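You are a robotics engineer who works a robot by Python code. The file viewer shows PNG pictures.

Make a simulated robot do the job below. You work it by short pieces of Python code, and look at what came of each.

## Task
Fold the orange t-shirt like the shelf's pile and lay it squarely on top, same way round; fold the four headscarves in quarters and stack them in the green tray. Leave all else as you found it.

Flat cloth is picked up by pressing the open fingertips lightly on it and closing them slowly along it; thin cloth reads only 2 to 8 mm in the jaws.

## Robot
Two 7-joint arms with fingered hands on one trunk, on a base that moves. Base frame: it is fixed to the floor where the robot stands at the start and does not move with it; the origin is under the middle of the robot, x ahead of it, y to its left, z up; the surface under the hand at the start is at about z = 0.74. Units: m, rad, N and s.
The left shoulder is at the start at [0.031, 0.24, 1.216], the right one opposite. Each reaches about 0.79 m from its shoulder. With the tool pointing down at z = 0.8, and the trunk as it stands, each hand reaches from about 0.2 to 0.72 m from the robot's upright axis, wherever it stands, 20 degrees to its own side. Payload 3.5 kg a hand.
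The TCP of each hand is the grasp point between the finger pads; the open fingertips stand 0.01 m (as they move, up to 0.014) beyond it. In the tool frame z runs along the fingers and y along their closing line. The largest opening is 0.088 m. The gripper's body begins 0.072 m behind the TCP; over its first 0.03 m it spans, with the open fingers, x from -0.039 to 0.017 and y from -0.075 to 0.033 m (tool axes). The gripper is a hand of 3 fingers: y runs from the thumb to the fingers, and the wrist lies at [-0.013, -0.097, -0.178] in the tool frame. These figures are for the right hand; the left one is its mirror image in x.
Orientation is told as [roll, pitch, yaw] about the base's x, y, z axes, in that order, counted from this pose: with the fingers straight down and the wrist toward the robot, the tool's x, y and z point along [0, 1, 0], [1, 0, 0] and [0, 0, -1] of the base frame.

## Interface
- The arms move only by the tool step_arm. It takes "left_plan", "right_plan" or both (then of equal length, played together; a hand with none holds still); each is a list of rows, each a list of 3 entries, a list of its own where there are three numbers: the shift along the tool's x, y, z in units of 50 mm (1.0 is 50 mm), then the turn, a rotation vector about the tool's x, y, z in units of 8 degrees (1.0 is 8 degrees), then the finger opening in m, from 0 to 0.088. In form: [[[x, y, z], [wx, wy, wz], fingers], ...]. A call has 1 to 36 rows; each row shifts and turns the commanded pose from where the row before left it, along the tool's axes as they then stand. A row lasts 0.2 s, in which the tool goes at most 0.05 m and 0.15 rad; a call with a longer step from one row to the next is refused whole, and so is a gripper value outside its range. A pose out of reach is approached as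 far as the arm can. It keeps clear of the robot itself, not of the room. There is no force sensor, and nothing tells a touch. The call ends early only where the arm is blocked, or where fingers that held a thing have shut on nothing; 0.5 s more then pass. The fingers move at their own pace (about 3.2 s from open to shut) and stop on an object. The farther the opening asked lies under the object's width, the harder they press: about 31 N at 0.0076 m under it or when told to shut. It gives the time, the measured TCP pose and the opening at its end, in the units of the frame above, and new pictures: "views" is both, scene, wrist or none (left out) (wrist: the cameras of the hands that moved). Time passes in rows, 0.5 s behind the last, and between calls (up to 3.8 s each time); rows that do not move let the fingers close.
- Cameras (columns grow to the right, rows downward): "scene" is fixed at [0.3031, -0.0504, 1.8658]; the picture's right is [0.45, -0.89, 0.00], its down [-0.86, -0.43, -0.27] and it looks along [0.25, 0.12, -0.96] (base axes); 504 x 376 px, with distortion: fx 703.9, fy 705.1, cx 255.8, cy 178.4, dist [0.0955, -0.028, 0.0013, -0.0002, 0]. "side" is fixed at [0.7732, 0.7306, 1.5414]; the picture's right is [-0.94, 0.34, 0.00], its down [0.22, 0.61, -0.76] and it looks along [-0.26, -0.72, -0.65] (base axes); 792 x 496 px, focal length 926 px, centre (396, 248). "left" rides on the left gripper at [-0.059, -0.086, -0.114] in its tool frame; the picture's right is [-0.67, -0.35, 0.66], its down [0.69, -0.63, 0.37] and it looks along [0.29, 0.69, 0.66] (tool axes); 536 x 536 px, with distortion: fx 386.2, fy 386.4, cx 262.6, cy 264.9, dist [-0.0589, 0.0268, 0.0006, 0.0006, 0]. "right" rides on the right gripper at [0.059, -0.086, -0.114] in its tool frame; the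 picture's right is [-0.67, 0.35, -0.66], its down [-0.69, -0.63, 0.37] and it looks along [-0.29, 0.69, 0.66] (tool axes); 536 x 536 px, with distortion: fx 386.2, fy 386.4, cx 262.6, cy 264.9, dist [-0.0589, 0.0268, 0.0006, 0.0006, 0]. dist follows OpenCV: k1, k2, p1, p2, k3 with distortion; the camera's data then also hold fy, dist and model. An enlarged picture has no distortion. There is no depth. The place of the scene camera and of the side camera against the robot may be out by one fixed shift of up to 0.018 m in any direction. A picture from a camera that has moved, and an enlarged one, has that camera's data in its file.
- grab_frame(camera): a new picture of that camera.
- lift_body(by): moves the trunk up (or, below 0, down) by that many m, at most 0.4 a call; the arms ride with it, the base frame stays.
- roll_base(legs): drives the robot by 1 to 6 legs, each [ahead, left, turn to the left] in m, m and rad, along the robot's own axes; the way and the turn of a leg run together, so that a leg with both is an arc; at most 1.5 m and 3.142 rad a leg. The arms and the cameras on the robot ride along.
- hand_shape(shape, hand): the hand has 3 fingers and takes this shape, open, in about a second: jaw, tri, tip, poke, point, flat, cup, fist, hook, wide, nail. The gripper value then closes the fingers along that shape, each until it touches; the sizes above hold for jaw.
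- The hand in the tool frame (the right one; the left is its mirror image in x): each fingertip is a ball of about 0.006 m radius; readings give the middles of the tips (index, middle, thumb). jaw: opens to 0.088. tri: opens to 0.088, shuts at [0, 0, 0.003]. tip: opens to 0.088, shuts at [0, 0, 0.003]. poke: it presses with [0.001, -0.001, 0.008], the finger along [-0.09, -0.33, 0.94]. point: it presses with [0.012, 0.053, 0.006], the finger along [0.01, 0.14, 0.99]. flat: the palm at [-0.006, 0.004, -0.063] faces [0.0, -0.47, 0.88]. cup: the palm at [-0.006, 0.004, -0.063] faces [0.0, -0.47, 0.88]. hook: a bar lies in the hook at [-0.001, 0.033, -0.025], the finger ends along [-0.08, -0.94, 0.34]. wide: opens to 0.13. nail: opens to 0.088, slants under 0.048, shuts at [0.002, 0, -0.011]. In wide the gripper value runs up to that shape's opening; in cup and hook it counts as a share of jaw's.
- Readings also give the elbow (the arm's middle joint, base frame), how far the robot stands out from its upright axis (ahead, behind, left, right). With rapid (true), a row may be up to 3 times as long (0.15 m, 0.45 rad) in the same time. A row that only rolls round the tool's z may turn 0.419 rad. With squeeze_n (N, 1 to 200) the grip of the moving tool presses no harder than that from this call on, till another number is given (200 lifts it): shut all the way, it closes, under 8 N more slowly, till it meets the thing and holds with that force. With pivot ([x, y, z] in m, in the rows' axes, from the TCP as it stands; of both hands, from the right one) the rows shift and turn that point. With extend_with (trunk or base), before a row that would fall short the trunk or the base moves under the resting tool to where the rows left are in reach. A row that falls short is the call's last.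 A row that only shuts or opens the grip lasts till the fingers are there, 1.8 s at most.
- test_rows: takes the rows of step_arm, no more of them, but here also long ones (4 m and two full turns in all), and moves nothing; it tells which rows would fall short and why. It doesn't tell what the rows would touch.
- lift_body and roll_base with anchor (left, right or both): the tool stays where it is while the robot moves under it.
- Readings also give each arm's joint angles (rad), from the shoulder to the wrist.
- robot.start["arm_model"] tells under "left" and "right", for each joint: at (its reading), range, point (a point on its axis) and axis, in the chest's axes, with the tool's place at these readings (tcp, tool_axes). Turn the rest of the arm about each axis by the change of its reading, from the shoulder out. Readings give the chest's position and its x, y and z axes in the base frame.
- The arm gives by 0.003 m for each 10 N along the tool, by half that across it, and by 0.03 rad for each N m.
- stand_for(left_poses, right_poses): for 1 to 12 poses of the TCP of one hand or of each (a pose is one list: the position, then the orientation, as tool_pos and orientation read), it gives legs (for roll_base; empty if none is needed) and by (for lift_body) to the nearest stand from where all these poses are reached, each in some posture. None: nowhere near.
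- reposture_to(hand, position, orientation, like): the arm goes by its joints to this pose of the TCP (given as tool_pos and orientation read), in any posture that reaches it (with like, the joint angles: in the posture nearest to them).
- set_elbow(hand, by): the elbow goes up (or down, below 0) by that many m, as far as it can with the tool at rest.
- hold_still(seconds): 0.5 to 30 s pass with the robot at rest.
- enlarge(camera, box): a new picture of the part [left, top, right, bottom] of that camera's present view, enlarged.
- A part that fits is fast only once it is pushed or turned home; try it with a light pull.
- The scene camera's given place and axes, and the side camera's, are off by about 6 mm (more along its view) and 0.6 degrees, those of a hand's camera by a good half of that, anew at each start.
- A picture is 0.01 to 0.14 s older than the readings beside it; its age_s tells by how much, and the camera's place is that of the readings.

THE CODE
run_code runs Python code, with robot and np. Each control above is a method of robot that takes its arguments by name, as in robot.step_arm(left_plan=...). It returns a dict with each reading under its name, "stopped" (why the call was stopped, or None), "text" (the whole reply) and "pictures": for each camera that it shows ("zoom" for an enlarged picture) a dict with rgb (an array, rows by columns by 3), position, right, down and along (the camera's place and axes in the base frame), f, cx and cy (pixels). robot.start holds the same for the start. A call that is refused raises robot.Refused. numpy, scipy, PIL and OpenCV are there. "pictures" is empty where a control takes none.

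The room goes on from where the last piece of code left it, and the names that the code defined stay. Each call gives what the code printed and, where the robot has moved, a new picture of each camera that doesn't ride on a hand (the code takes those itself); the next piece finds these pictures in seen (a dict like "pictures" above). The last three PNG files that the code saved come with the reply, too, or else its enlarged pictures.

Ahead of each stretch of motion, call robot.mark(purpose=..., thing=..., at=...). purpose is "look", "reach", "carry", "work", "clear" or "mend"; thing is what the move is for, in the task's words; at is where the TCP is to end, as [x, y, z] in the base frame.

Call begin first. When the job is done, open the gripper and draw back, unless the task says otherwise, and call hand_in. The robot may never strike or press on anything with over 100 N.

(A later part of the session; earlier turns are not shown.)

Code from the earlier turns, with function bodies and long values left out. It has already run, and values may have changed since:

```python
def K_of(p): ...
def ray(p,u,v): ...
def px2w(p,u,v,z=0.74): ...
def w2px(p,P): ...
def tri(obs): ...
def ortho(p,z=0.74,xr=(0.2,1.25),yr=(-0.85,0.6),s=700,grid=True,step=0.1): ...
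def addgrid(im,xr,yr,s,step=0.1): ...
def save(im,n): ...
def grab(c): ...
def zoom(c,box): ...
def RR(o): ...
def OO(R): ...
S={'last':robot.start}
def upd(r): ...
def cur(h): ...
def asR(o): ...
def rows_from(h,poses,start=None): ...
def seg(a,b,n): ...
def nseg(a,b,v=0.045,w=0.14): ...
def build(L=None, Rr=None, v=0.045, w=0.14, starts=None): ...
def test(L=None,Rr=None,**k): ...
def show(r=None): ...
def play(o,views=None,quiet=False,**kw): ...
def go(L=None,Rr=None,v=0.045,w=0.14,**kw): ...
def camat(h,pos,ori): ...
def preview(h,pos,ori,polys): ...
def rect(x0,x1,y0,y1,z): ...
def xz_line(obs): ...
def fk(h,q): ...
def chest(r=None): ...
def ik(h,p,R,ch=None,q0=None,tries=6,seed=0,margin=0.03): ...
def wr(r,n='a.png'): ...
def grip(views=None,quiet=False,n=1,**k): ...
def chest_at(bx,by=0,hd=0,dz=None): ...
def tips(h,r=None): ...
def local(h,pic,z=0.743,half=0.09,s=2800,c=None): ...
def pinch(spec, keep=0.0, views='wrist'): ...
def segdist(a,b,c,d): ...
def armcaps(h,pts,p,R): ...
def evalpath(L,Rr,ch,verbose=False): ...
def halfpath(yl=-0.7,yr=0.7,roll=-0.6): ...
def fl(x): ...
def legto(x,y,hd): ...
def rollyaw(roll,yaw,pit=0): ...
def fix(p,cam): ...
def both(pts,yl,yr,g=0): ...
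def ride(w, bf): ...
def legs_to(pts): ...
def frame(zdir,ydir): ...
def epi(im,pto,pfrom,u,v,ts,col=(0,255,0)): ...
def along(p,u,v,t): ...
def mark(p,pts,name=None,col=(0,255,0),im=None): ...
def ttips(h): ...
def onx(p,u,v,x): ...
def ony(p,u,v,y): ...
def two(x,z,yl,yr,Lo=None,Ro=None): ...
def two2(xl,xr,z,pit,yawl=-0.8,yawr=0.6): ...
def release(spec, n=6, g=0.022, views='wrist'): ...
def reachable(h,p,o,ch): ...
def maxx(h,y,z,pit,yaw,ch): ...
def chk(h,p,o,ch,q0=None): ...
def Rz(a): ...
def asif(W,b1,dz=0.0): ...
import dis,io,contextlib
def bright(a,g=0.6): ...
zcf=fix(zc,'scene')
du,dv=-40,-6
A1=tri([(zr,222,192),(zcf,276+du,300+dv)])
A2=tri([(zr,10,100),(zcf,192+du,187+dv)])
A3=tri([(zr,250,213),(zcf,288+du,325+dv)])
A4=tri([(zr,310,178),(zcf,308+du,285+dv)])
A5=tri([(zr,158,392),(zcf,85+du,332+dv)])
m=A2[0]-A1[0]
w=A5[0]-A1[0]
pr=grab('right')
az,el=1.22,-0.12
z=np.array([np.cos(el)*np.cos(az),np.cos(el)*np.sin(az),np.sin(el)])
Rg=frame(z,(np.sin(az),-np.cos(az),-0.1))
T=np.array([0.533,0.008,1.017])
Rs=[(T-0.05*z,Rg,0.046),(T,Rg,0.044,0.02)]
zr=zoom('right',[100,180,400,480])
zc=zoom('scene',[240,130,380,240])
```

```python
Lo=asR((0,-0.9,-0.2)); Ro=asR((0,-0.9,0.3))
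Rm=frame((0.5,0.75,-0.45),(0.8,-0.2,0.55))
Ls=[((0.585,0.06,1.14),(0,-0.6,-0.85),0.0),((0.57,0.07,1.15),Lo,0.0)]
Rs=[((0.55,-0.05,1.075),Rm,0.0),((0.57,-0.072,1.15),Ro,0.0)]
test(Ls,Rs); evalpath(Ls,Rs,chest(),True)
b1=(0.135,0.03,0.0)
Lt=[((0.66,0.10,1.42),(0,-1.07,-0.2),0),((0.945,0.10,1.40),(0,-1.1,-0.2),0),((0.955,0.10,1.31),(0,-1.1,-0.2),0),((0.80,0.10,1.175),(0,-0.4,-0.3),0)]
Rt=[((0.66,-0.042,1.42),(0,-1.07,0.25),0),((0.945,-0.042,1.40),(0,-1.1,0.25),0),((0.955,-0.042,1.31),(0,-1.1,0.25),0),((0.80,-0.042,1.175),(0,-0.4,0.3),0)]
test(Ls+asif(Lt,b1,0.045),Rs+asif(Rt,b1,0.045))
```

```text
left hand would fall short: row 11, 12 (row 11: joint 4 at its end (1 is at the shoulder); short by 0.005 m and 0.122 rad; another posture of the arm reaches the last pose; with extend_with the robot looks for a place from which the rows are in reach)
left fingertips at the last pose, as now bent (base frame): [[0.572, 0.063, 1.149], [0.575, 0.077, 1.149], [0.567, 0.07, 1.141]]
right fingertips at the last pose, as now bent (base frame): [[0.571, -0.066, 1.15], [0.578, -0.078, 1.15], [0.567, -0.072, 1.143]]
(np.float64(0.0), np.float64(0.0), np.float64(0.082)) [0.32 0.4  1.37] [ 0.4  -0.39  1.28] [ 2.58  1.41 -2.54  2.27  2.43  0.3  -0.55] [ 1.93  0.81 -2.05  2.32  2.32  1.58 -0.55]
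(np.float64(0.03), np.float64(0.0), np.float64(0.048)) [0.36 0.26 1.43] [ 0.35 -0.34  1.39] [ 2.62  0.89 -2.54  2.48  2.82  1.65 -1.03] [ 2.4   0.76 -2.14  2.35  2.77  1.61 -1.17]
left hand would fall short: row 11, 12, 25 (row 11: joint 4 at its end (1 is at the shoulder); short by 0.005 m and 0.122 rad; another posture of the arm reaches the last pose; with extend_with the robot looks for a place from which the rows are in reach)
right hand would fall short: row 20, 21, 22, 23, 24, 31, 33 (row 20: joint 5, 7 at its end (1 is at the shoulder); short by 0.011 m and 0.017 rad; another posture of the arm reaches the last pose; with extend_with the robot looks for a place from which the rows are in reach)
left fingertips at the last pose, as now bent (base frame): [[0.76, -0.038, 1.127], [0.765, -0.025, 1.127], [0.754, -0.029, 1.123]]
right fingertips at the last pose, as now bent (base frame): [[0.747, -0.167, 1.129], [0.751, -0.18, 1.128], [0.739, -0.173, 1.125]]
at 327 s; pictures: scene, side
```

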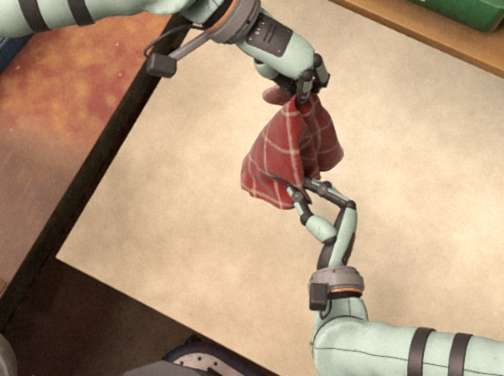

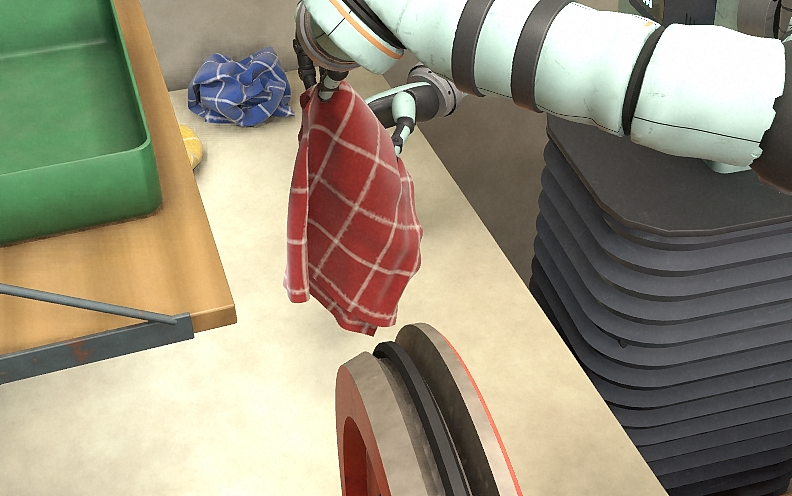

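```python
def T2(Ls,Rs):
    b=io.StringIO()
    with contextlib.redirect_stdout(b): test(Ls,Rs)
    print('   ',' | '.join(l[:170] for l in b.getvalue().splitlines() if 'fingertips' not in l))
for x,z in [(0.645,1.12),(0.645,1.05),(0.62,1.05)]:
    Ls=[((0.625,0.06,(1.13+z)/2),(0,-0.6,-0.85),0.0),((x,0.07,z),Lo,0.0)]
    Rs=[((0.585,-0.05,(1.02+z)/2),Rm,0.0),((x,-0.072,z),Ro,0.0)]
    print(x,z); T2(Ls,Rs)
    Lt=[((0.69,0.10,1.42),(0,-1.07,-0.2),0),((0.945,0.10,1.38),(0,-1.1,-0.2),0),((0.95,0.10,1.31),(0,-1.1,-0.2),0),((0.80,0.10,1.175),(0,-0.4,-0.3),0)]
    Rt=[((0.69,-0.042,1.42),(0,-1.07,0.25),0),((0.945,-0.042,1.38),(0,-1.1,0.25),0),((0.95,-0.042,1.31),(0,-1.1,0.25),0),((0.80,-0.042,1.175),(0,-0.4,0.3),0)]
    T2(Ls+asif(Lt,b1,0.045),Rs+asif(Rt,b1,0.045))
```

```text
0.645 1.12
    every row is in reach
    right hand would fall short: row 20, 21, 22, 23, 24, 30, 32 (row 20: joint 5, 7 at its end (1 is at the shoulder); short by 0.011 m and 0.017 rad; another posture of the 
0.645 1.05
    every row is in reach
    right hand would fall short: row 21, 22, 23, 24, 25, 31, 33 (row 21: joint 5, 7 at its end (1 is at the shoulder); short by 0.011 m and 0.017 rad; another posture of the 
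0.62 1.05
    every row is in reach
    right hand would fall short: row 21, 22, 23, 24, 25, 31, 33 (row 21: joint 5, 7 at its end (1 is at the shoulder); short by 0.011 m and 0.017 rad; another posture of the
at 327 s; pictures: scene, side
```

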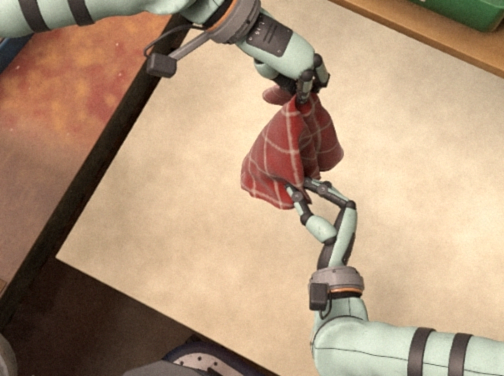

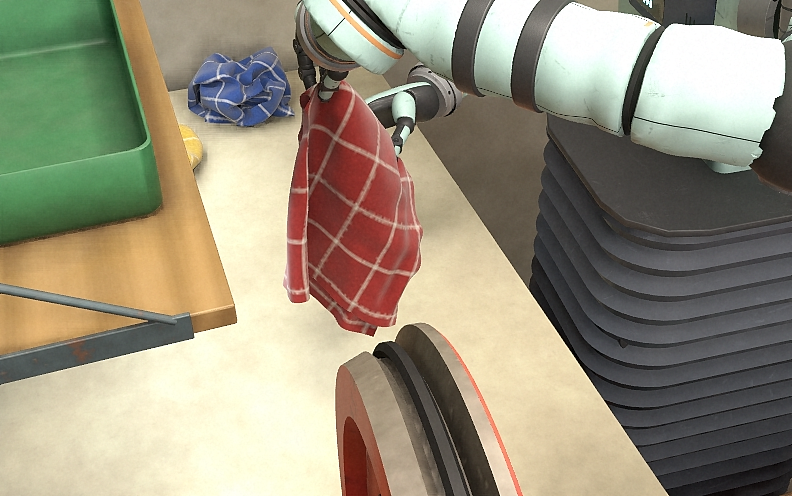

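```python
from scipy.optimize import least_squares
from scipy.spatial.transform import Rotation as Rot
res=fk('right',np.array(S['last']['right_joint angles'])); print([np.shape(x) for x in res])
def fkw(h,q,ch):
    out=fk(h,q); c,A=ch
    p,R,P=out[0],out[1],out[2]
    return c+A@p, A@R, c+np.array(P)@A.T
p_,R_,P_=fkw('right',np.array(S['last']['right_joint angles']),chest()); print(np.round(p_,3),np.round(P_[3],3)); print(np.round(R_-cur('right')[1],3))
def elbow_family(h,p,R,ch,q0,dzs):
    q=np.array(q0,float); z0=fkw(h,q,ch)[2][3][2]
    for dz in dzs:
        qp=q.copy()
        def f(q):
            a,B,P=fkw(h,q,ch)
            return np.r_[(a-p)*10,Rot.from_matrix(R.T@B).as_rotvec()*2,(P[3][2]-z0-dz)*3,(q-qp)*0.003]
        q=least_squares(f,q).x; a,B,P=fkw(h,q,ch)
        print(round(dz,2),np.round(q,2),np.round(P[3],2),round(np.linalg.norm(a-p),4))
    return q
pr_,Rr_,_=cur('right')
qlow=elbow_family('right',pr_,Rr_,chest(),S['last']['right_joint angles'],np.arange(-0.03,-0.3,-0.03))
```

```text
[(3,), (3, 3), (7, 3), (7, 3)]
[0.532 0.008 1.018] [ 0.422 -0.372  1.176]
[[-0.001  0.001 -0.002]
 [ 0.001  0.002  0.001]
 [ 0.     0.001  0.   ]]
-0.03 [ 1.49  0.68 -1.73  2.19  2.39  1.42 -0.07] [ 0.41 -0.39  1.15] 0.0
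-0.06 [ 1.37  0.69 -1.61  2.19  2.41  1.37 -0.18] [ 0.4  -0.4   1.12] 0.0
-0.09 [ 1.25  0.69 -1.49  2.19  2.43  1.32 -0.29] [ 0.39 -0.41  1.09] 0.0
-0.12 [ 1.13  0.67 -1.38  2.19  2.46  1.27 -0.4 ] [ 0.37 -0.41  1.06] 0.0
-0.15 [ 1.01  0.64 -1.26  2.19  2.49  1.22 -0.52] [ 0.36 -0.41  1.03] 0.0
-0.18 [ 0.89  0.59 -1.15  2.19  2.53  1.17 -0.66] [ 0.34 -0.41  1.  ] 0.0
-0.21 [ 0.78  0.53 -1.04  2.18  2.58  1.13 -0.81] [ 0.32 -0.4   0.97] 0.0
-0.24 [ 0.65  0.44 -0.92  2.18  2.64  1.08 -0.98] [ 0.29 -0.38  0.94] 0.0
-0.27 [ 0.52  0.32 -0.8   2.17  2.72  1.04 -1.22] [ 0.25 -0.35  0.91] 0.0
-0.3 [ 0.32  0.08 -0.62  2.16  2.86  1.   -1.64] [ 0.2  -0.28  0.88] 0.0
at 327 s; pictures: none, as the robot has not moved
```

```python
def T3(Ls,Rs):
    b=io.StringIO()
    with contextlib.redirect_stdout(b): test(Ls,Rs)
    return ' | '.join(l[:130] for l in b.getvalue().splitlines() if 'fingertips' not in l)
Rt=[((0.70,-0.042,1.42),(0,-1.07,0.25),0),((0.94,-0.042,1.38),(0,-1.1,0.25),0),((0.945,-0.042,1.31),(0,-1.1,0.25),0),((0.80,-0.042,1.175),(0,-0.4,0.3),0)]
for x,z,pit,yaw in [(0.645,1.05,-1.0,0.8),(0.645,1.05,-1.4,0.8),(0.645,1.05,-0.7,0.9),(0.645,1.0,-1.0,1.0),(0.645,1.1,-1.3,0.5),(0.645,1.1,-1.7,0.7),(0.645,1.1,-0.5,0.7)]:
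    Rs=[((0.585,-0.05,(1.02+z)/2),Rm,0.0),((x,-0.072,z),(0,pit,yaw),0.0)]
    print(x,z,pit,yaw,T3(None,Rs+asif(Rt,b1,0.045)))
```

```text
0.645 1.05 -1.0 0.8 right hand would fall short: row 19, 20, 34 (row 19: joint 3, 5 at its end (1 is at the shoulder); short by 0.012 m and 0.035 rad;
0.645 1.05 -1.4 0.8 right hand would fall short: row 21, 35 (row 21: joint 3, 5 at its end (1 is at the shoulder); short by 0.042 m and 0.105 rad; ano
0.645 1.05 -0.7 0.9 right hand would fall short: row 20, 21 (row 20: joint 3, 5 at its end (1 is at the shoulder); short by 0.022 m and 0.052 rad; ano
0.645 1.0 -1.0 1.0 every row is in reach
0.645 1.1 -1.3 0.5 right hand would fall short: row 21, 23, 25, 31, 33 (row 21: joint 5, 7 at its end (1 is at the shoulder); short by 0.011 m and 0.
0.645 1.1 -1.7 0.7 right hand would fall short: row 21, 35 (row 21: joint 3, 5 at its end (1 is at the shoulder); short by 0.036 m and 0.105 rad; ano
0.645 1.1 -0.5 0.7 right hand would fall short: row 18, 19, 20 (row 18: joint 3, 5 at its end (1 is at the shoulder); short by 0.022 m and 0.07 rad;
at 327 s; pictures: scene, side
```

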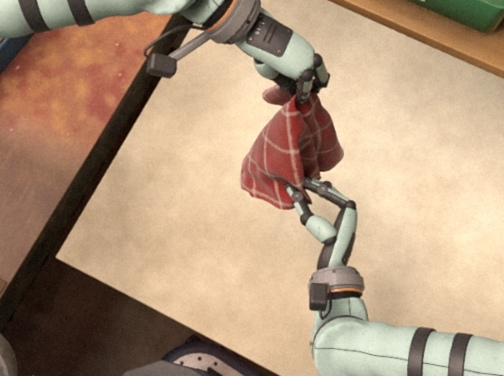

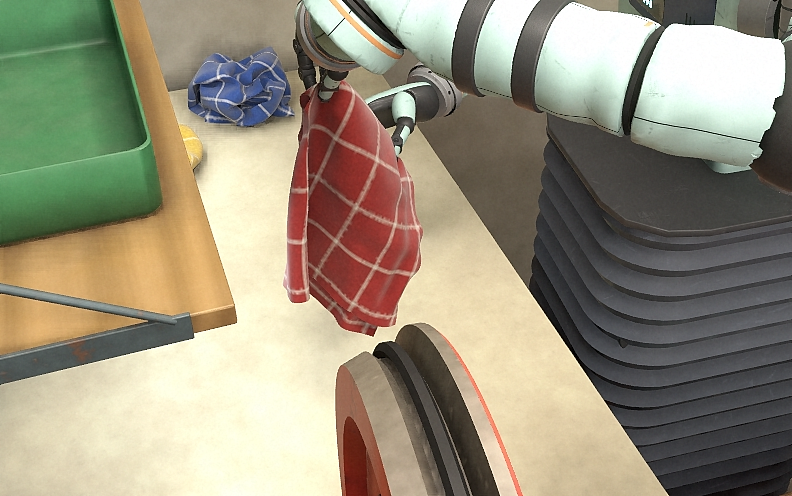

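```python
Lt=[((0.70,0.10,1.42),(0,-1.07,-0.2),0),((0.94,0.10,1.38),(0,-1.1,-0.2),0),((0.945,0.10,1.31),(0,-1.1,-0.2),0),((0.80,0.10,1.175),(0,-0.4,-0.3),0)]
best=None
for x,z,pit,yaw in [(0.65,1.0,-1.0,1.05),(0.65,1.0,-0.9,1.0),(0.645,1.0,-1.0,1.0),(0.65,0.99,-1.0,0.9)]:
    Ls=[((0.63,0.055,1.07),(0,-0.55,-1.0),0.0),((x,0.07,z),(0,-0.8,-0.5),0.0)]
    Rs=[((0.585,-0.05,(1.02+z)/2),Rm,0.0),((x,-0.072,z),(0,pit,yaw),0.0)]
    s=T3(Ls+asif(Lt,b1,0.045),Rs+asif(Rt,b1,0.045)); print(x,z,pit,yaw,s)
    if best is None and 'every' in s: best=(Ls,Rs)
if best:
    robot.mark(purpose='carry',thing='red headscarf, folded in quarters',at=[0.65,-0.072,1.0])
    r=go(best[0],best[1],v=0.025,w=0.12,views='wrist')
    print(ttips('left'),ttips('right'))
    save(np.hstack([r['pictures']['left']['rgb'],r['pictures']['right']['rgb']]),'b.png')
```

```text
0.65 1.0 -1.0 1.05 every row is in reach
0.65 1.0 -0.9 1.0 every row is in reach
0.645 1.0 -1.0 1.0 every row is in reach
0.65 0.99 -1.0 0.9 every row is in reach
t 330.0 stopped None base [0.091, -0.0331, -0.103] chest [0.1008, -0.0318, 1.1706] travel [-0.247, 0.207]
  left [0.6508, 0.0691, 0.9996] [0.009, -0.794, -0.504] w 0.0 elb [0.416, 0.372, 1.255] q [1.785, 1.183, -2.162, 2.159, 2.267, 1.173, -1.077]
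  right [0.6513, -0.0715, 0.9999] [-0.01, -0.998, 1.058] w 0.0 elb [0.409, -0.394, 1.219] q [1.745, 0.757, -2.145, 1.571, 1.347, 1.04, -0.15]
[[-0.0053  0.0013  0.0033]
 [ 0.009   0.0003  0.0026]
 [-0.0007 -0.0091  0.0025]] [[ 0.0051  0.0032  0.0042]
 [-0.0087  0.0023  0.0036]
 [ 0.0002 -0.0066  0.0029]]
at 331 s; pictures: scene, side, b.png
```

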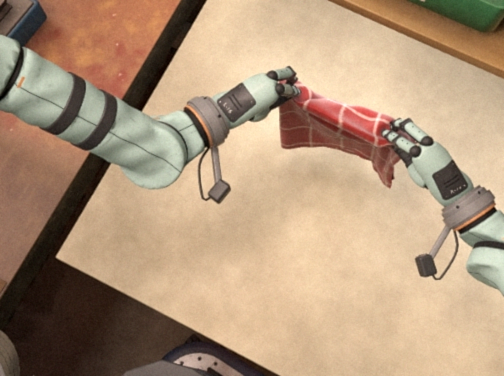

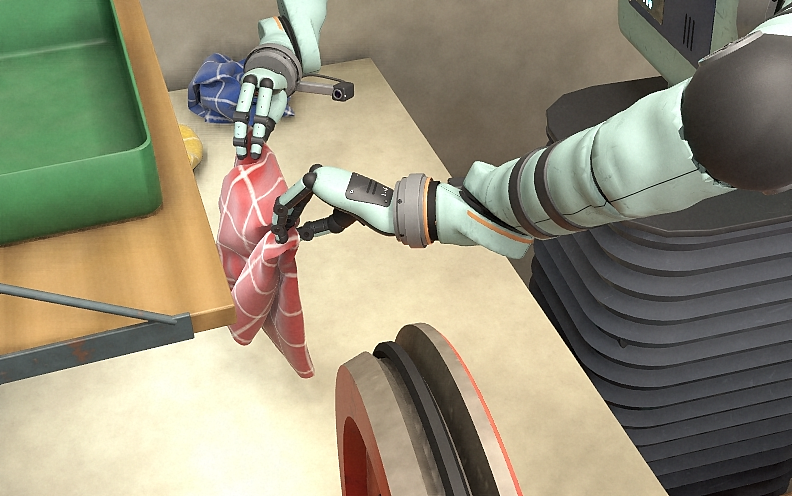

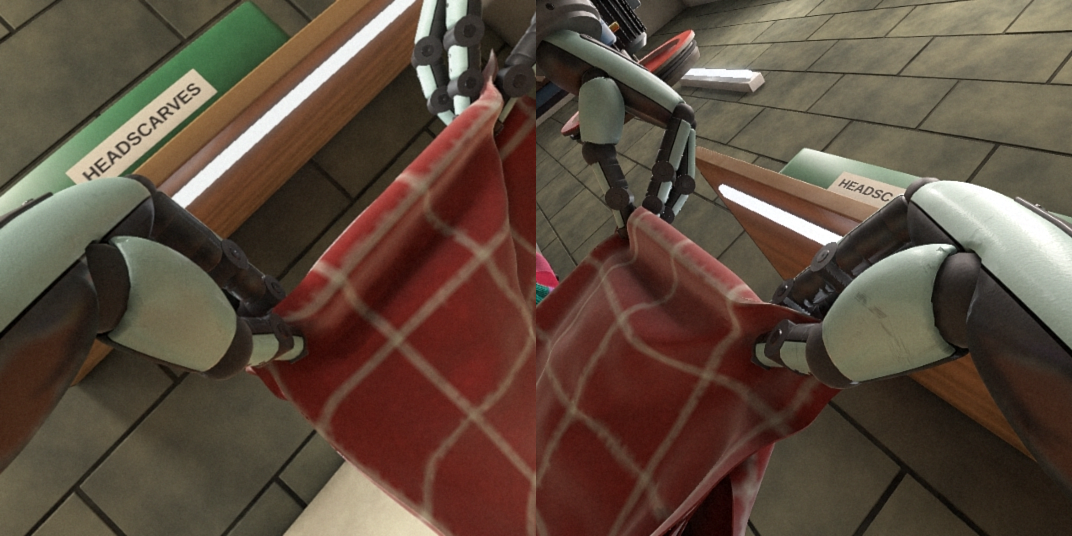

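```python
zs=zoom('side',[170,130,370,400]); zc=zoom('scene',[260,60,420,200]); zt=zoom('side',[0,0,260,340])
save(zs['rgb'],'a.png'); save(zc['rgb'],'b.png')
ps=grab('side'); psf=fix(ps,'side')
o=ortho(psf,1.125,(0.68,1.0),(-0.2,0.3),1800); save(o,'c.png')
```

```text
at 332 s; pictures: a.png, b.png, c.png
```

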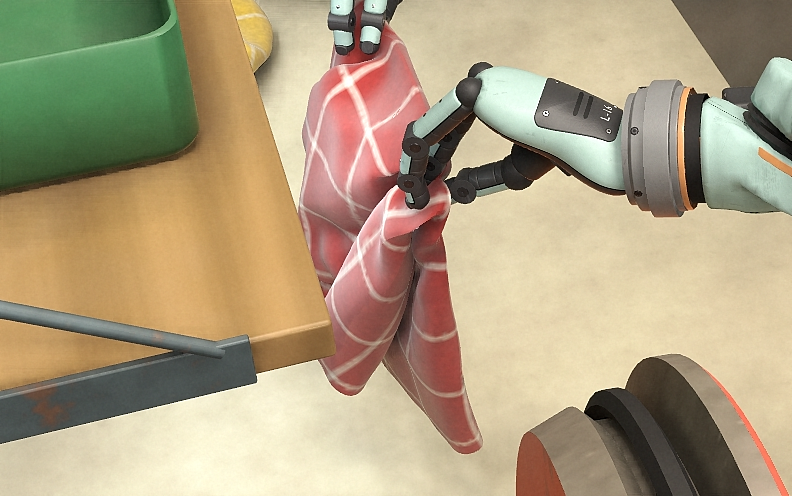

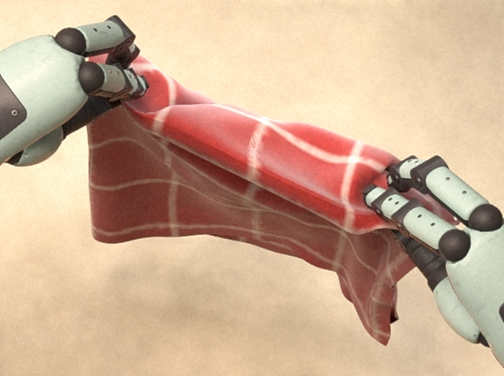

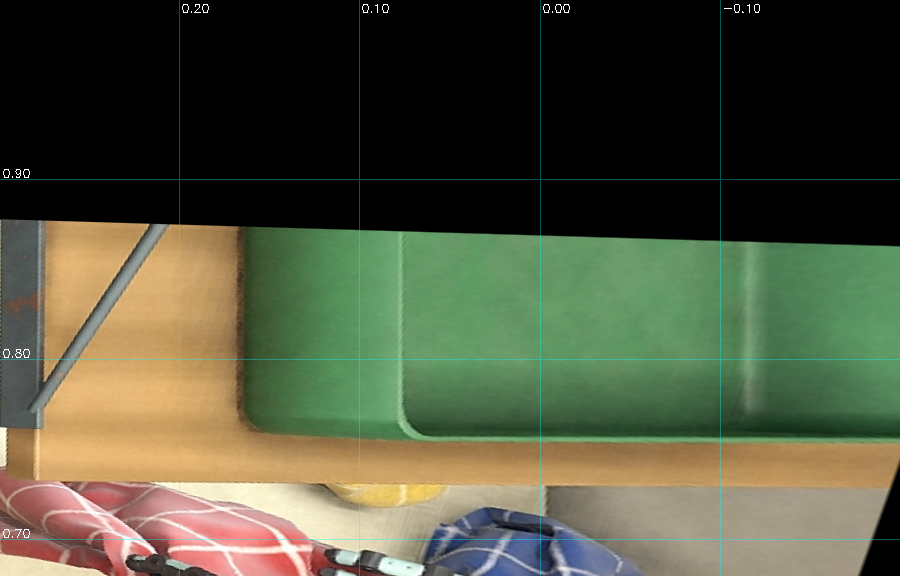

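```python
zc=zoom('scene',[90,280,290,376]); save(bright(zc['rgb'],0.55),'a.png')
zs=zoom('side',[500,60,792,330]); save(bright(zs['rgb'],0.7),'b.png')
zcf=fix(zc,'scene')
o=ortho(zcf,0.76,(0.15,0.4),(-0.1,0.2),2500); save(bright(np.array(o),0.6),'c.png')
```

```text
at 332 s; pictures: a.png, b.png, c.png
```

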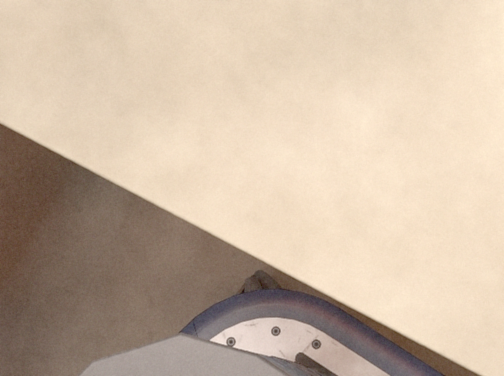

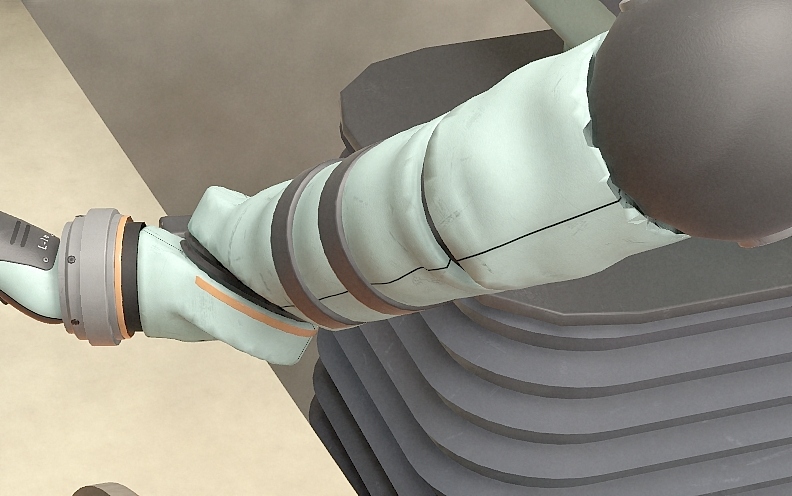

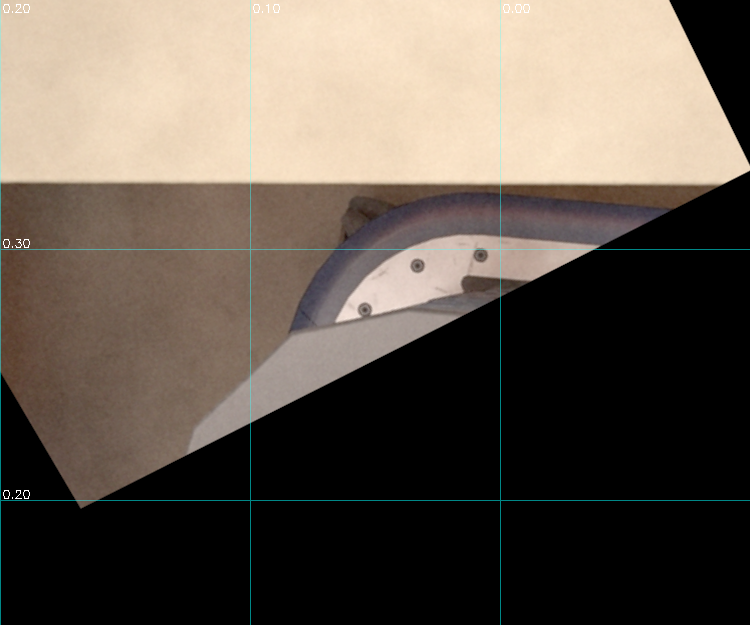

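```python
b1=(0.142,0.03,0.0)
Ls=[((0.635,0.06,1.15),(0,-1.0,-0.5),0.0),((0.64,0.01,1.37),(0,-1.15,-0.35),0.0)]
Rs=[((0.63,-0.083,1.15),(0,-1.05,0.8),0.0),((0.626,-0.133,1.37),(0,-1.15,0.3),0.0)]
print(T3(Ls,Rs))
Lt=[((0.94,0.103,1.395),(0,-1.2,-0.2),0),((0.955,0.103,1.32),(0,-1.2,-0.2),0),((0.80,0.103,1.165),(0,-0.2,-0.4),0)]
Rt=[((0.94,-0.04,1.395),(0,-1.2,0.25),0),((0.955,-0.04,1.32),(0,-1.2,0.25),0),((0.80,-0.04,1.165),(0,-0.2,0.5),0)]
print(T3(Ls+asif(Lt,b1,0.045),Rs+asif(Rt,b1,0.045)))
evalpath(Ls,Rs,chest(),True)
```

```text
left hand would fall short: row 10 (row 10: joint 3, 5 at its end (1 is at the shoulder); short by 0.03 m and 0.035 rad; another p
left hand would fall short: row 10 (row 10: joint 3, 5 at its end (1 is at the shoulder); short by 0.03 m and 0.035 rad; another p
(np.float64(0.0), np.float64(0.0), np.float64(0.093)) [0.37 0.4  1.31] [ 0.36 -0.43  1.31] [ 2.06  1.38 -2.1   2.34  2.4   1.16 -1.15] [ 2.04  1.02 -2.05  2.01  1.99  0.9  -0.57]
(np.float64(0.017), np.float64(0.004), np.float64(0.07)) [0.28 0.3  1.46] [ 0.22 -0.35  1.48] [ 2.94  1.04 -2.54  2.15  2.83  1.1  -0.85] [ 2.94  0.91 -2.53  2.06  2.83  0.98 -0.65]
at 332 s; pictures: scene, side
```

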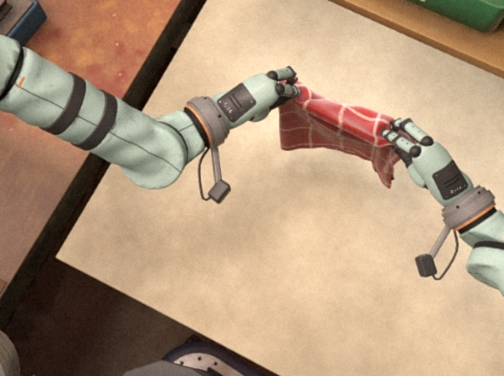

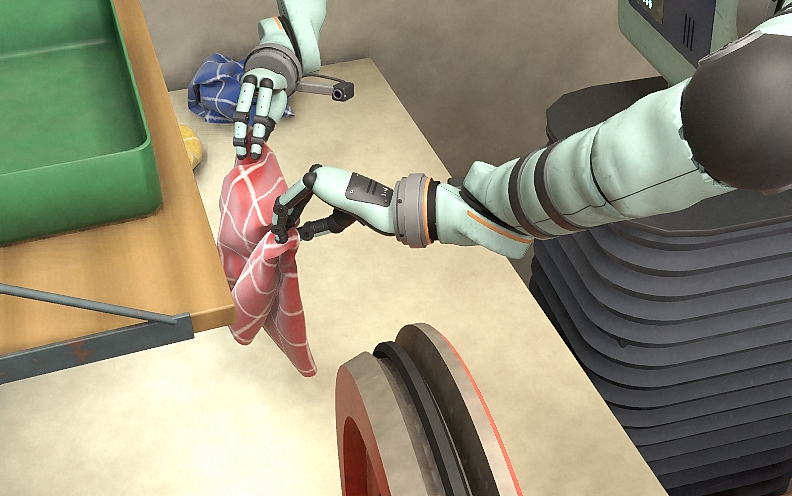

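```python
for h in ('left','right'):
    p_,R_,_=cur(h); print(h)
    elbow_family(h,p_,R_,chest(),S['last'][h+'_joint angles'],np.arange(-0.04,-0.36,-0.04))
for yaw,pit in [(-1.0,-1.0),(-1.1,-0.8),(-0.9,-1.2)]:
    print('left',yaw,pit)
    e,q,P=ik('left',np.array([0.65,0.07,1.0]),asR((0,pit,yaw)),chest(),q0=np.array(S['last']['left_joint angles']),tries=1); print(np.round(q,2))
    elbow_family('left',np.array([0.65,0.07,1.0]),asR((0,pit,yaw)),chest(),q,np.arange(-0.06,-0.32,-0.06))
```

```text
left
-0.04 [ 1.54  1.26 -1.86  2.16  2.34  1.06 -1.23] [0.41 0.4  1.21] 0.0
-0.08 [ 1.28  1.28 -1.54  2.16  2.43  0.96 -1.4 ] [0.39 0.42 1.17] 0.0
-0.12 [ 1.04  1.25 -1.24  2.16  2.54  0.89 -1.58] [0.38 0.43 1.13] 0.0
-0.16 [ 0.84  1.18 -0.99  2.15  2.66  0.83 -1.79] [0.36 0.43 1.09] 0.0
-0.2 [ 0.68  1.09 -0.77  2.15  2.78  0.79 -2.02] [0.35 0.42 1.05] 0.0
-0.24 [ 0.56  0.96 -0.59  2.14  2.92  0.77 -2.28] [0.33 0.41 1.01] 0.0
-0.28 [ 0.46  0.81 -0.43  2.13  3.06  0.78 -2.58] [0.31 0.39 0.97] 0.0
-0.32 [ 0.39  0.62 -0.28  2.13  3.2   0.83 -2.92] [0.29 0.35 0.93] 0.0
right
-0.04 [ 1.56  0.83 -1.86  1.57  1.22  0.81 -0.07] [ 0.4  -0.42  1.18] 0.0
-0.08 [ 1.38  0.86 -1.59  1.57  1.06  0.6   0.07] [ 0.38 -0.44  1.14] 0.0
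-0.12 [ 1.2   0.84 -1.33  1.57  0.78  0.44  0.3 ] [ 0.37 -0.45  1.1 ] 0.0
-0.16 [ 1.04  0.78 -1.08  1.57  0.26  0.32  0.75] [ 0.35 -0.45  1.06] 0.0
-0.2 [ 0.9   0.69 -0.85  1.56 -0.51  0.33  1.38] [ 0.34 -0.43  1.02] 0.0
-0.24 [ 0.78  0.55 -0.61  1.55 -1.14  0.49  1.77] [ 0.32 -0.41  0.98] 0.0
-0.28 [ 0.68  0.33 -0.33  1.55 -1.62  0.77  1.86] [ 0.3  -0.36  0.94] 0.0
-0.32 [ 0.62 -0.02  0.04  1.55 -2.1   1.2   1.72] [ 0.29 -0.27  0.91] 0.0008
left -1.0 -1.0
[ 1.54  1.25 -2.01  1.81  1.23  0.97 -0.2 ]
-0.06 [ 1.12  1.29 -1.44  1.82  1.07  0.65 -0.02] [0.38 0.43 1.15] 0.0
-0.12 [ 0.78  1.2  -0.96  1.81  0.7   0.4   0.34] [0.35 0.44 1.09] 0.0
-0.18 [ 0.56  1.03 -0.59  1.8  -0.23  0.3   1.18] [0.33 0.42 1.03] 0.0
-0.24 [ 0.43  0.79 -0.29  1.79 -1.15  0.49  1.83] [0.31 0.39 0.97] 0.0
-0.3 [ 0.38  0.42  0.04  1.79 -1.74  0.93  1.91] [0.29 0.31 0.91] 0.0
left -1.1 -0.8
[ 1.64  1.28 -2.01  1.79  1.04  0.7   0.17]
-0.06 [ 1.22  1.32 -1.44  1.79  0.66  0.43  0.55] [0.38 0.43 1.17] 0.0
-0.12 [ 0.88  1.23 -0.96  1.78 -0.14  0.33  1.28] [0.36 0.43 1.11] 0.0
-0.18 [ 0.66  1.07 -0.59  1.77 -0.97  0.46  1.89] [0.34 0.42 1.05] 0.0
-0.24 [ 0.53  0.84 -0.29  1.76 -1.47  0.73  2.08] [0.33 0.39 0.99] 0.0
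-0.3 [ 0.49  0.5   0.03  1.76 -1.93  1.16  2.01] [0.32 0.32 0.93] 0.0
left -0.9 -1.2
[ 1.44  1.18 -2.    1.8   1.25  1.28 -0.48]
-0.06 [ 1.04  1.22 -1.44  1.81  1.16  0.93 -0.35] [0.38 0.42 1.12] 0.0
-0.12 [ 0.7   1.13 -0.97  1.8   0.96  0.64 -0.14] [0.34 0.43 1.06] 0.0
-0.18 [ 0.48  0.95 -0.6   1.79  0.47  0.4   0.32] [0.31 0.41 1.  ] 0.0
-0.24 [ 0.35  0.69 -0.29  1.78 -0.62  0.4   1.24] [0.28 0.37 0.94] 0.0
-0.3 [ 0.32  0.19  0.17  1.78 -1.67  0.93  1.65] [0.26 0.25 0.88] 0.0
at 332 s; pictures: none, as the robot has not moved
```

```python
def tray_path(xm,yl=0.103,yr=-0.04,zf=1.125,pe=-0.2):
    Lt=[((xm-0.015,yl,zf+0.265),(0,-1.15,-0.2),0),((xm,yl,zf+0.195),(0,-1.15,-0.2),0),((0.87,yl,zf+0.105),(0,-0.75,-0.3),0),((0.80,yl,zf+0.04),(0,pe,-0.45),0)]
    Rt=[((xm-0.015,yr,zf+0.265),(0,-1.15,0.22),0),((xm,yr,zf+0.195),(0,-1.15,0.22),0),((0.87,yr,zf+0.105),(0,-0.75,0.35),0),((0.80,yr,zf+0.04),(0,pe,0.5),0)]
    return Lt,Rt
for x,pit,yl_,yr_ in [(0.69,-1.07,-0.2,0.25),(0.70,-1.07,-0.2,0.25),(0.69,-1.0,-0.6,0.6),(0.69,-0.8,-0.5,0.6),(0.69,-1.07,-0.8,0.8)]:
    Ls=asif([((x,0.103,1.41),(0,pit,yl_),0)],b1,0.045); Rs=asif([((x,-0.04,1.41),(0,pit,yr_),0)],b1,0.045)
    Lt,Rt=tray_path(0.955)
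    print(x,pit,yl_,np.round(Ls[0][0],3),np.round(Rs[0][0],3),T3(Ls+asif(Lt,b1,0.045),Rs+asif(Rt,b1,0.045)))
```

```text
0.69 -1.07 -0.2 [ 0.644 -0.017  1.365] [ 0.629 -0.159  1.365] left hand would fall short: row 7, 8, 9 (row 7: joint 3, 5 at its end (1 is at the shoulder); short by 0.03 m and 0.017 rad; anoth
0.7 -1.07 -0.2 [ 0.654 -0.018  1.365] [ 0.639 -0.16   1.365] left hand would fall short: row 7, 8, 9 (row 7: joint 3, 5 at its end (1 is at the shoulder); short by 0.03 m and 0.017 rad; anoth
0.69 -1.0 -0.6 [ 0.644 -0.017  1.365] [ 0.629 -0.159  1.365] left hand would fall short: row 15 (row 15: joint 3, 5 at its end (1 is at the shoulder); short by 0.02 m and 0.052 rad; another p
0.69 -0.8 -0.5 [ 0.644 -0.017  1.365] [ 0.629 -0.159  1.365] left hand would fall short: row 7, 8, 9 (row 7: joint 3, 5 at its end (1 is at the shoulder); short by 0.022 m and 0.0 rad; anothe
0.69 -1.07 -0.8 [ 0.644 -0.017  1.365] [ 0.629 -0.159  1.365] left hand would fall short: row 15 (row 15: joint 3, 5 at its end (1 is at the shoulder); short by 0.01 m and 0.052 rad; another p
at 332 s; pictures: scene, side
```

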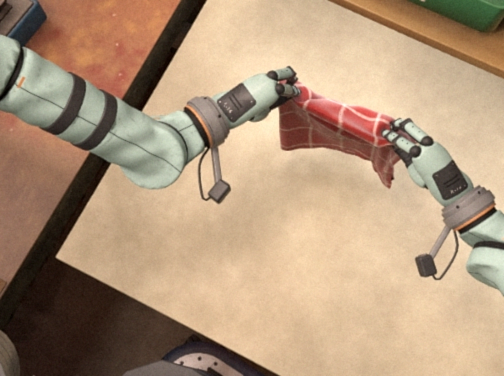

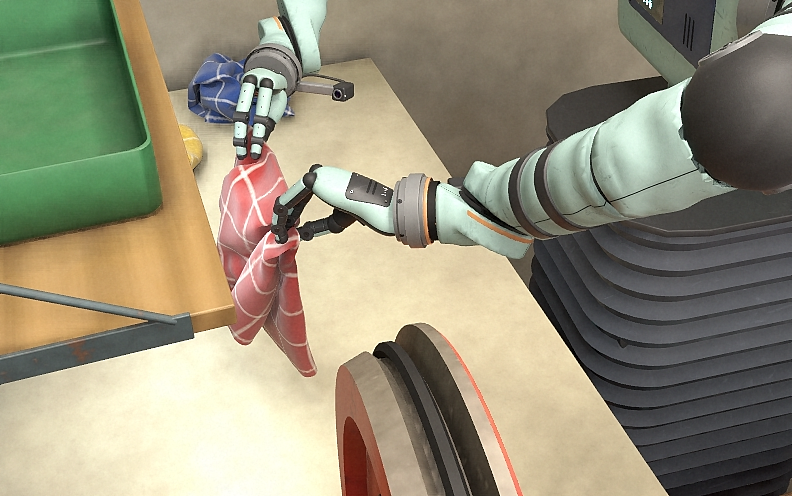

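```python
good=[]
for z1,pit1,yaw1 in [(1.05,-1.0,-1.05),(1.1,-1.0,-1.1),(1.15,-1.0,-1.0),(1.1,-0.8,-1.1),(1.2,-0.9,-1.1)]:
  for pit,yl_,yr_ in [(-1.07,-0.3,0.3),(-0.9,-0.8,0.6)]:
    Ls=[((0.645,0.05,z1),(0,pit1,yaw1),0)]+asif([((0.69,0.103,1.41),(0,pit,yl_),0)],b1,0.045)
    Rs=[((0.64,-0.092,z1),(0,-1.0,0.95),0)]+asif([((0.69,-0.04,1.41),(0,pit,yr_),0)],b1,0.045)
    Lt,Rt=tray_path(0.955)
    s=T3(Ls+asif(Lt,b1,0.045),Rs+asif(Rt,b1,0.045)); print(z1,pit1,yaw1,pit,yl_,s)
    if 'every' in s: good.append((Ls,Rs))
```

```text
1.05 -1.0 -1.05 -1.07 -0.3 left hand would fall short: row 13 (row 13: joint 3, 5 at its end (1 is at the shoulder); short by 0.032 m and 0.07 rad; another p
1.05 -1.0 -1.05 -0.9 -0.8 every row is in reach
1.1 -1.0 -1.1 -1.07 -0.3 left hand would fall short: row 12 (row 12: joint 3, 5 at its end (1 is at the shoulder); short by 0.029 m and 0.07 rad; another p
1.1 -1.0 -1.1 -0.9 -0.8 every row is in reach
1.15 -1.0 -1.0 -1.07 -0.3 left hand would fall short: row 10 (row 10: joint 3, 5 at its end (1 is at the shoulder); short by 0.028 m and 0.07 rad; another p
1.15 -1.0 -1.0 -0.9 -0.8 left hand would fall short: row 16 (row 16: joint 3, 5 at its end (1 is at the shoulder); short by 0.01 m and 0.052 rad; another p
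1.1 -0.8 -1.1 -1.07 -0.3 left hand would fall short: row 12 (row 12: joint 3, 5 at its end (1 is at the shoulder); short by 0.031 m and 0.087 rad; another 
1.1 -0.8 -1.1 -0.9 -0.8 every row is in reach
1.2 -0.9 -1.1 -1.07 -0.3 left hand would fall short: row 11 (row 11: joint 1, 3, 5 at its end (1 is at the shoulder); short by 0.024 m and 0.105 rad; anoth
1.2 -0.9 -1.1 -0.9 -0.8 every row is in reach
at 332 s; pictures: scene, side
```

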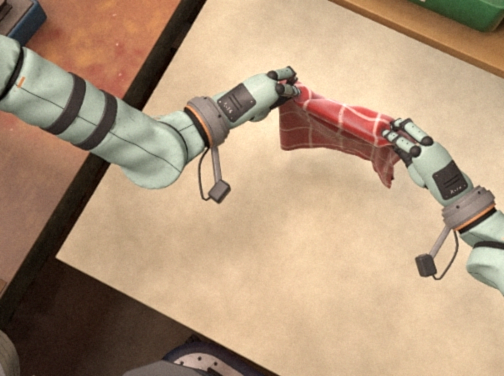

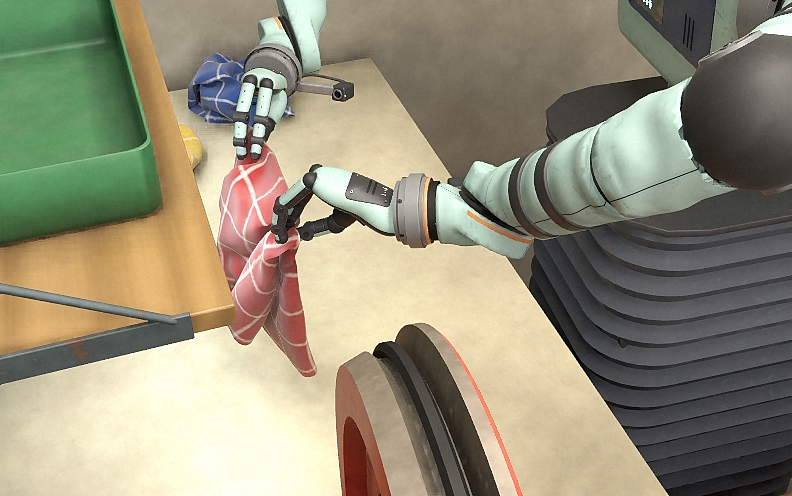

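```python
Ls,Rs=good[2]
robot.mark(purpose='carry',thing='red headscarf, to the green tray',at=[0.69,0.103,1.41])
r=go(Ls,Rs,v=0.035)
print(ttips('left'),ttips('right'))
if r['stopped'] is None and cur('left')[0][2]>1.35:
    r=robot.lift_body(by=0.045); upd(r); show()
    r=robot.roll_base(legs=[legto(0.132,0.03,0.0)]); upd(r); show()
    zc=zoom('scene',[60,250,290,376]); zcf=fix(zc,'scene')
    o=ortho(zcf,0.76,(0.15,0.4),(-0.05,0.25),2500); save(bright(np.array(o),0.6),'c.png')
```

```text
t 334.9 stopped None base [0.0909, -0.0331, -0.103] chest [0.0979, -0.0313, 1.1709] travel [-0.247, 0.207]
  left [0.6419, -0.0159, 1.3651] [0.002, -0.9, -0.909] w 0.0 elb [0.331, 0.36, 1.397] q [2.538, 1.286, -2.035, 1.806, 1.913, 0.03, 0.344]
  right [0.6271, -0.161, 1.3663] [0.012, -0.901, 0.492] w 0.0 elb [0.21, -0.407, 1.456] q [2.915, 1.103, -2.503, 1.901, 2.735, 0.298, -0.333]
[[-0.0053  0.0013  0.0033]
 [ 0.009   0.0003  0.0026]
 [-0.0007 -0.0091  0.0025]] [[ 0.0051  0.0032  0.0042]
 [-0.0087  0.0023  0.0036]
 [ 0.0002 -0.0066  0.0029]]
t 336.3 stopped None base [0.091, -0.0331, -0.103] chest [0.0878, -0.0296, 1.2167] travel [-0.292, 0.162]
  left [0.6454, -0.0153, 1.4088] [0.0, -0.899, -0.907] w 0.0 elb [0.361, 0.375, 1.385] q [2.051, 1.292, -1.452, 1.761, 1.597, -0.258, 0.614]
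  right [0.6311, -0.1603, 1.4098] [0.002, -0.901, 0.499] w 0.0 elb [0.202, -0.385, 1.512] q [2.868, 1.019, -2.564, 1.852, 2.473, 0.34, -0.045]
t 338.2 stopped None base [0.1307, 0.0346, 0.008] chest [0.1304, 0.0396, 1.2166] travel [-0.292, 0.162]
  left [0.6831, 0.1134, 1.4084] [-0.007, -0.902, -0.798] w 0.0 elb [0.357, 0.467, 1.3849] q [2.051, 1.293, -1.452, 1.763, 1.597, -0.257, 0.616]
  right [0.6844, -0.0324, 1.4095] [-0.004, -0.897, 0.607] w 0.0 elb [0.28, -0.306, 1.512] q [2.871, 1.019, -2.566, 1.854, 2.475, 0.34, -0.045]
at 339 s; pictures: scene, side, c.png
```

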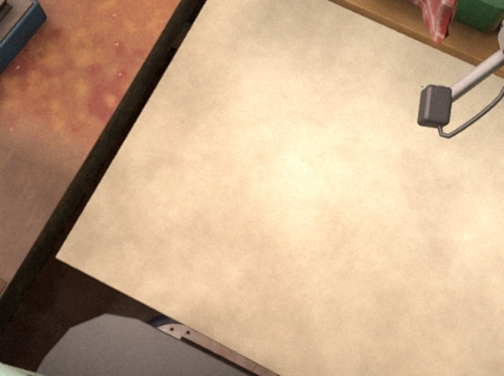

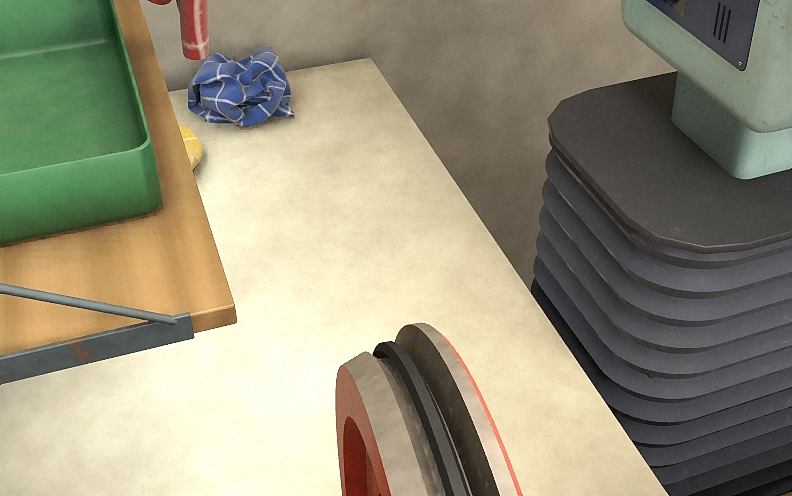

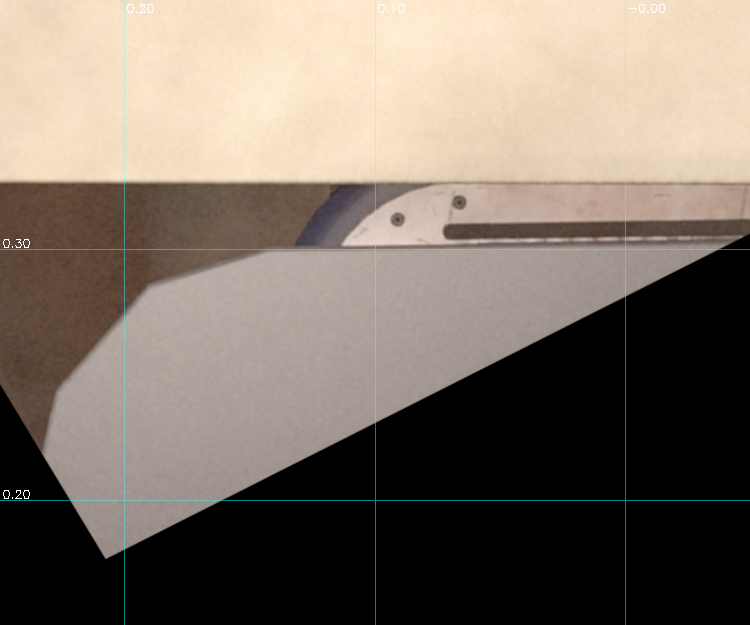

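```python
for xm in (0.95,0.96,0.965,0.97,0.975):
    Lt,Rt=tray_path(xm)
    print(xm,T3(Lt,Rt))
pl=grab('left'); pr=grab('right'); save(np.hstack([pl['rgb'],pr['rgb']]),'a.png')
```

```text
0.95 every row is in reach
0.96 left hand would fall short: row 8 (row 8: the arm is stretched; short by 0.012 m and 0.0 rad; another posture of the arm reaches t
0.965 left hand would fall short: row 6 (row 6: the arm is stretched; short by 0.006 m and 0.017 rad; another posture of the arm reaches
0.97 left hand would fall short: row 7 (row 7: the arm is stretched; short by 0.012 m and 0.035 rad; another posture of the arm reaches | right hand would fall short: row 7 (row 7: the arm is stretched; short by 0.005 m and 0.0 rad; another posture of the arm reaches 
0.975 left hand would fall short: row 7 (row 7: the arm is stretched; short by 0.017 m and 0.035 rad; another posture of the arm reaches | right hand would fall short: row 7 (row 7: the arm is stretched; short by 0.01 m and 0.017 rad; another posture of the arm reaches
at 342 s; pictures: scene, side, a.png
```

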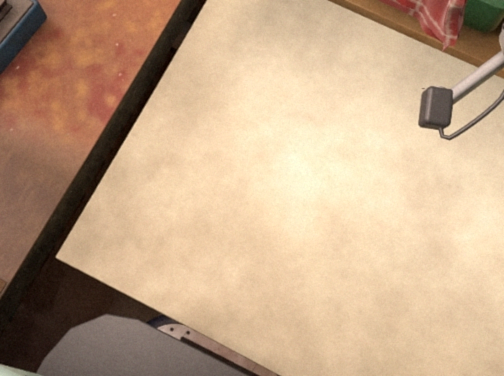

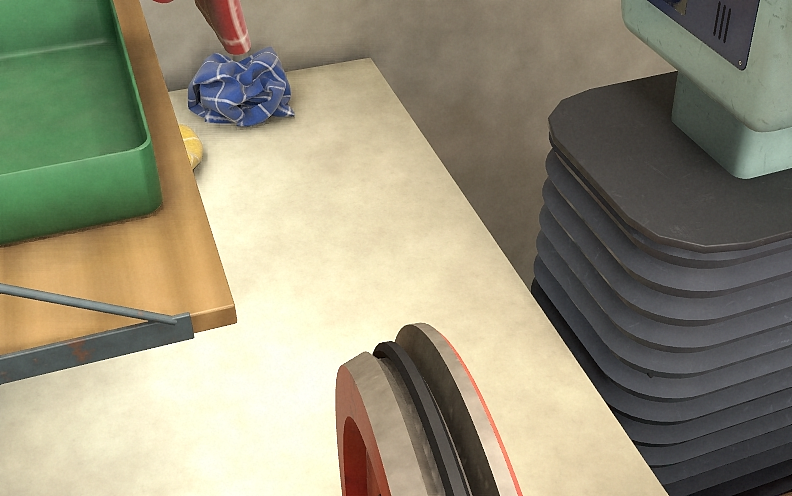

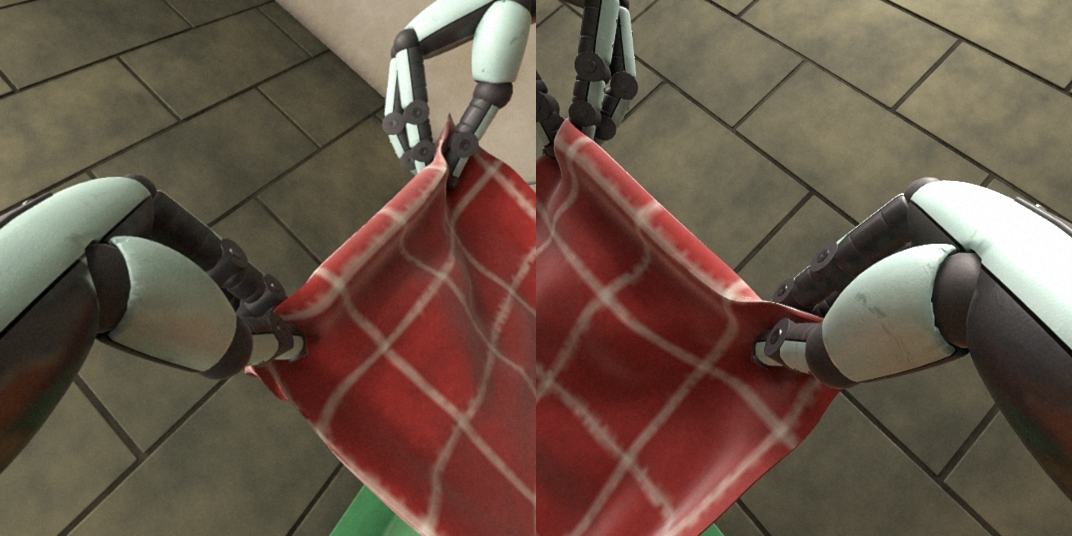

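```python
robot.mark(purpose='carry',thing='red headscarf, into the green tray',at=[0.965,0.103,1.335])
r=robot.roll_base(legs=[[0.011,0,-0.012]]); upd(r); show()
for xm in (0.97,0.967,0.964,0.96,0.955):
    Lt=[((0.86,0.103,1.41),(0,-1.1,-0.35),0),((xm-0.012,0.103,1.375),(0,-1.15,-0.2),0),((xm,0.103,1.335),(0,-1.15,-0.2),0)]
    Rt=[((0.86,-0.041,1.41),(0,-1.1,0.35),0),((xm-0.012,-0.041,1.375),(0,-1.15,0.22),0),((xm,-0.041,1.335),(0,-1.15,0.22),0)]
    s=T3(Lt,Rt); print(xm,s)
    if 'every' in s: break
if 'every' in s:
    r=go(Lt,Rt,v=0.03,views='wrist')
    save(np.hstack([r['pictures']['left']['rgb'],r['pictures']['right']['rgb']]),'a.png')
```

```text
t 343.2 stopped None base [0.1452, 0.0346, -0.006] chest [0.1396, 0.034, 1.2167] travel [-0.292, 0.162]
  left [0.694, 0.0986, 1.4086] [0.0, -0.899, -0.815] w 0.0 elb [0.375, 0.462, 1.385] q [2.049, 1.288, -1.454, 1.761, 1.58, -0.257, 0.632]
  right [0.6938, -0.0455, 1.4096] [0.005, -0.901, 0.588] w 0.0 elb [0.288, -0.309, 1.511] q [2.862, 1.019, -2.56, 1.848, 2.473, 0.34, -0.044]
0.97 right hand would fall short: row 8 (row 8: the arm is stretched; short by 0.009 m and 0.0 rad; the last pose is in reach with the 
0.967 every row is in reach
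t 347.2 stopped None base [0.1452, 0.0346, -0.006] chest [0.1405, 0.0339, 1.2174] travel [-0.292, 0.162]
  left [0.9682, 0.102, 1.3356] [0.005, -1.147, -0.204] w 0.0 elb [0.497, 0.234, 1.269] q [1.709, 0.325, -0.813, 0.391, -0.335, -0.204, 1.56]
  right [0.9682, -0.0401, 1.336] [-0.004, -1.15, 0.229] w 0.0 elb [0.489, -0.154, 1.292] q [1.911, 0.298, -2.213, 0.274, 2.625, 0.236, -0.202]
at 348 s; pictures: scene, side, a.png
```

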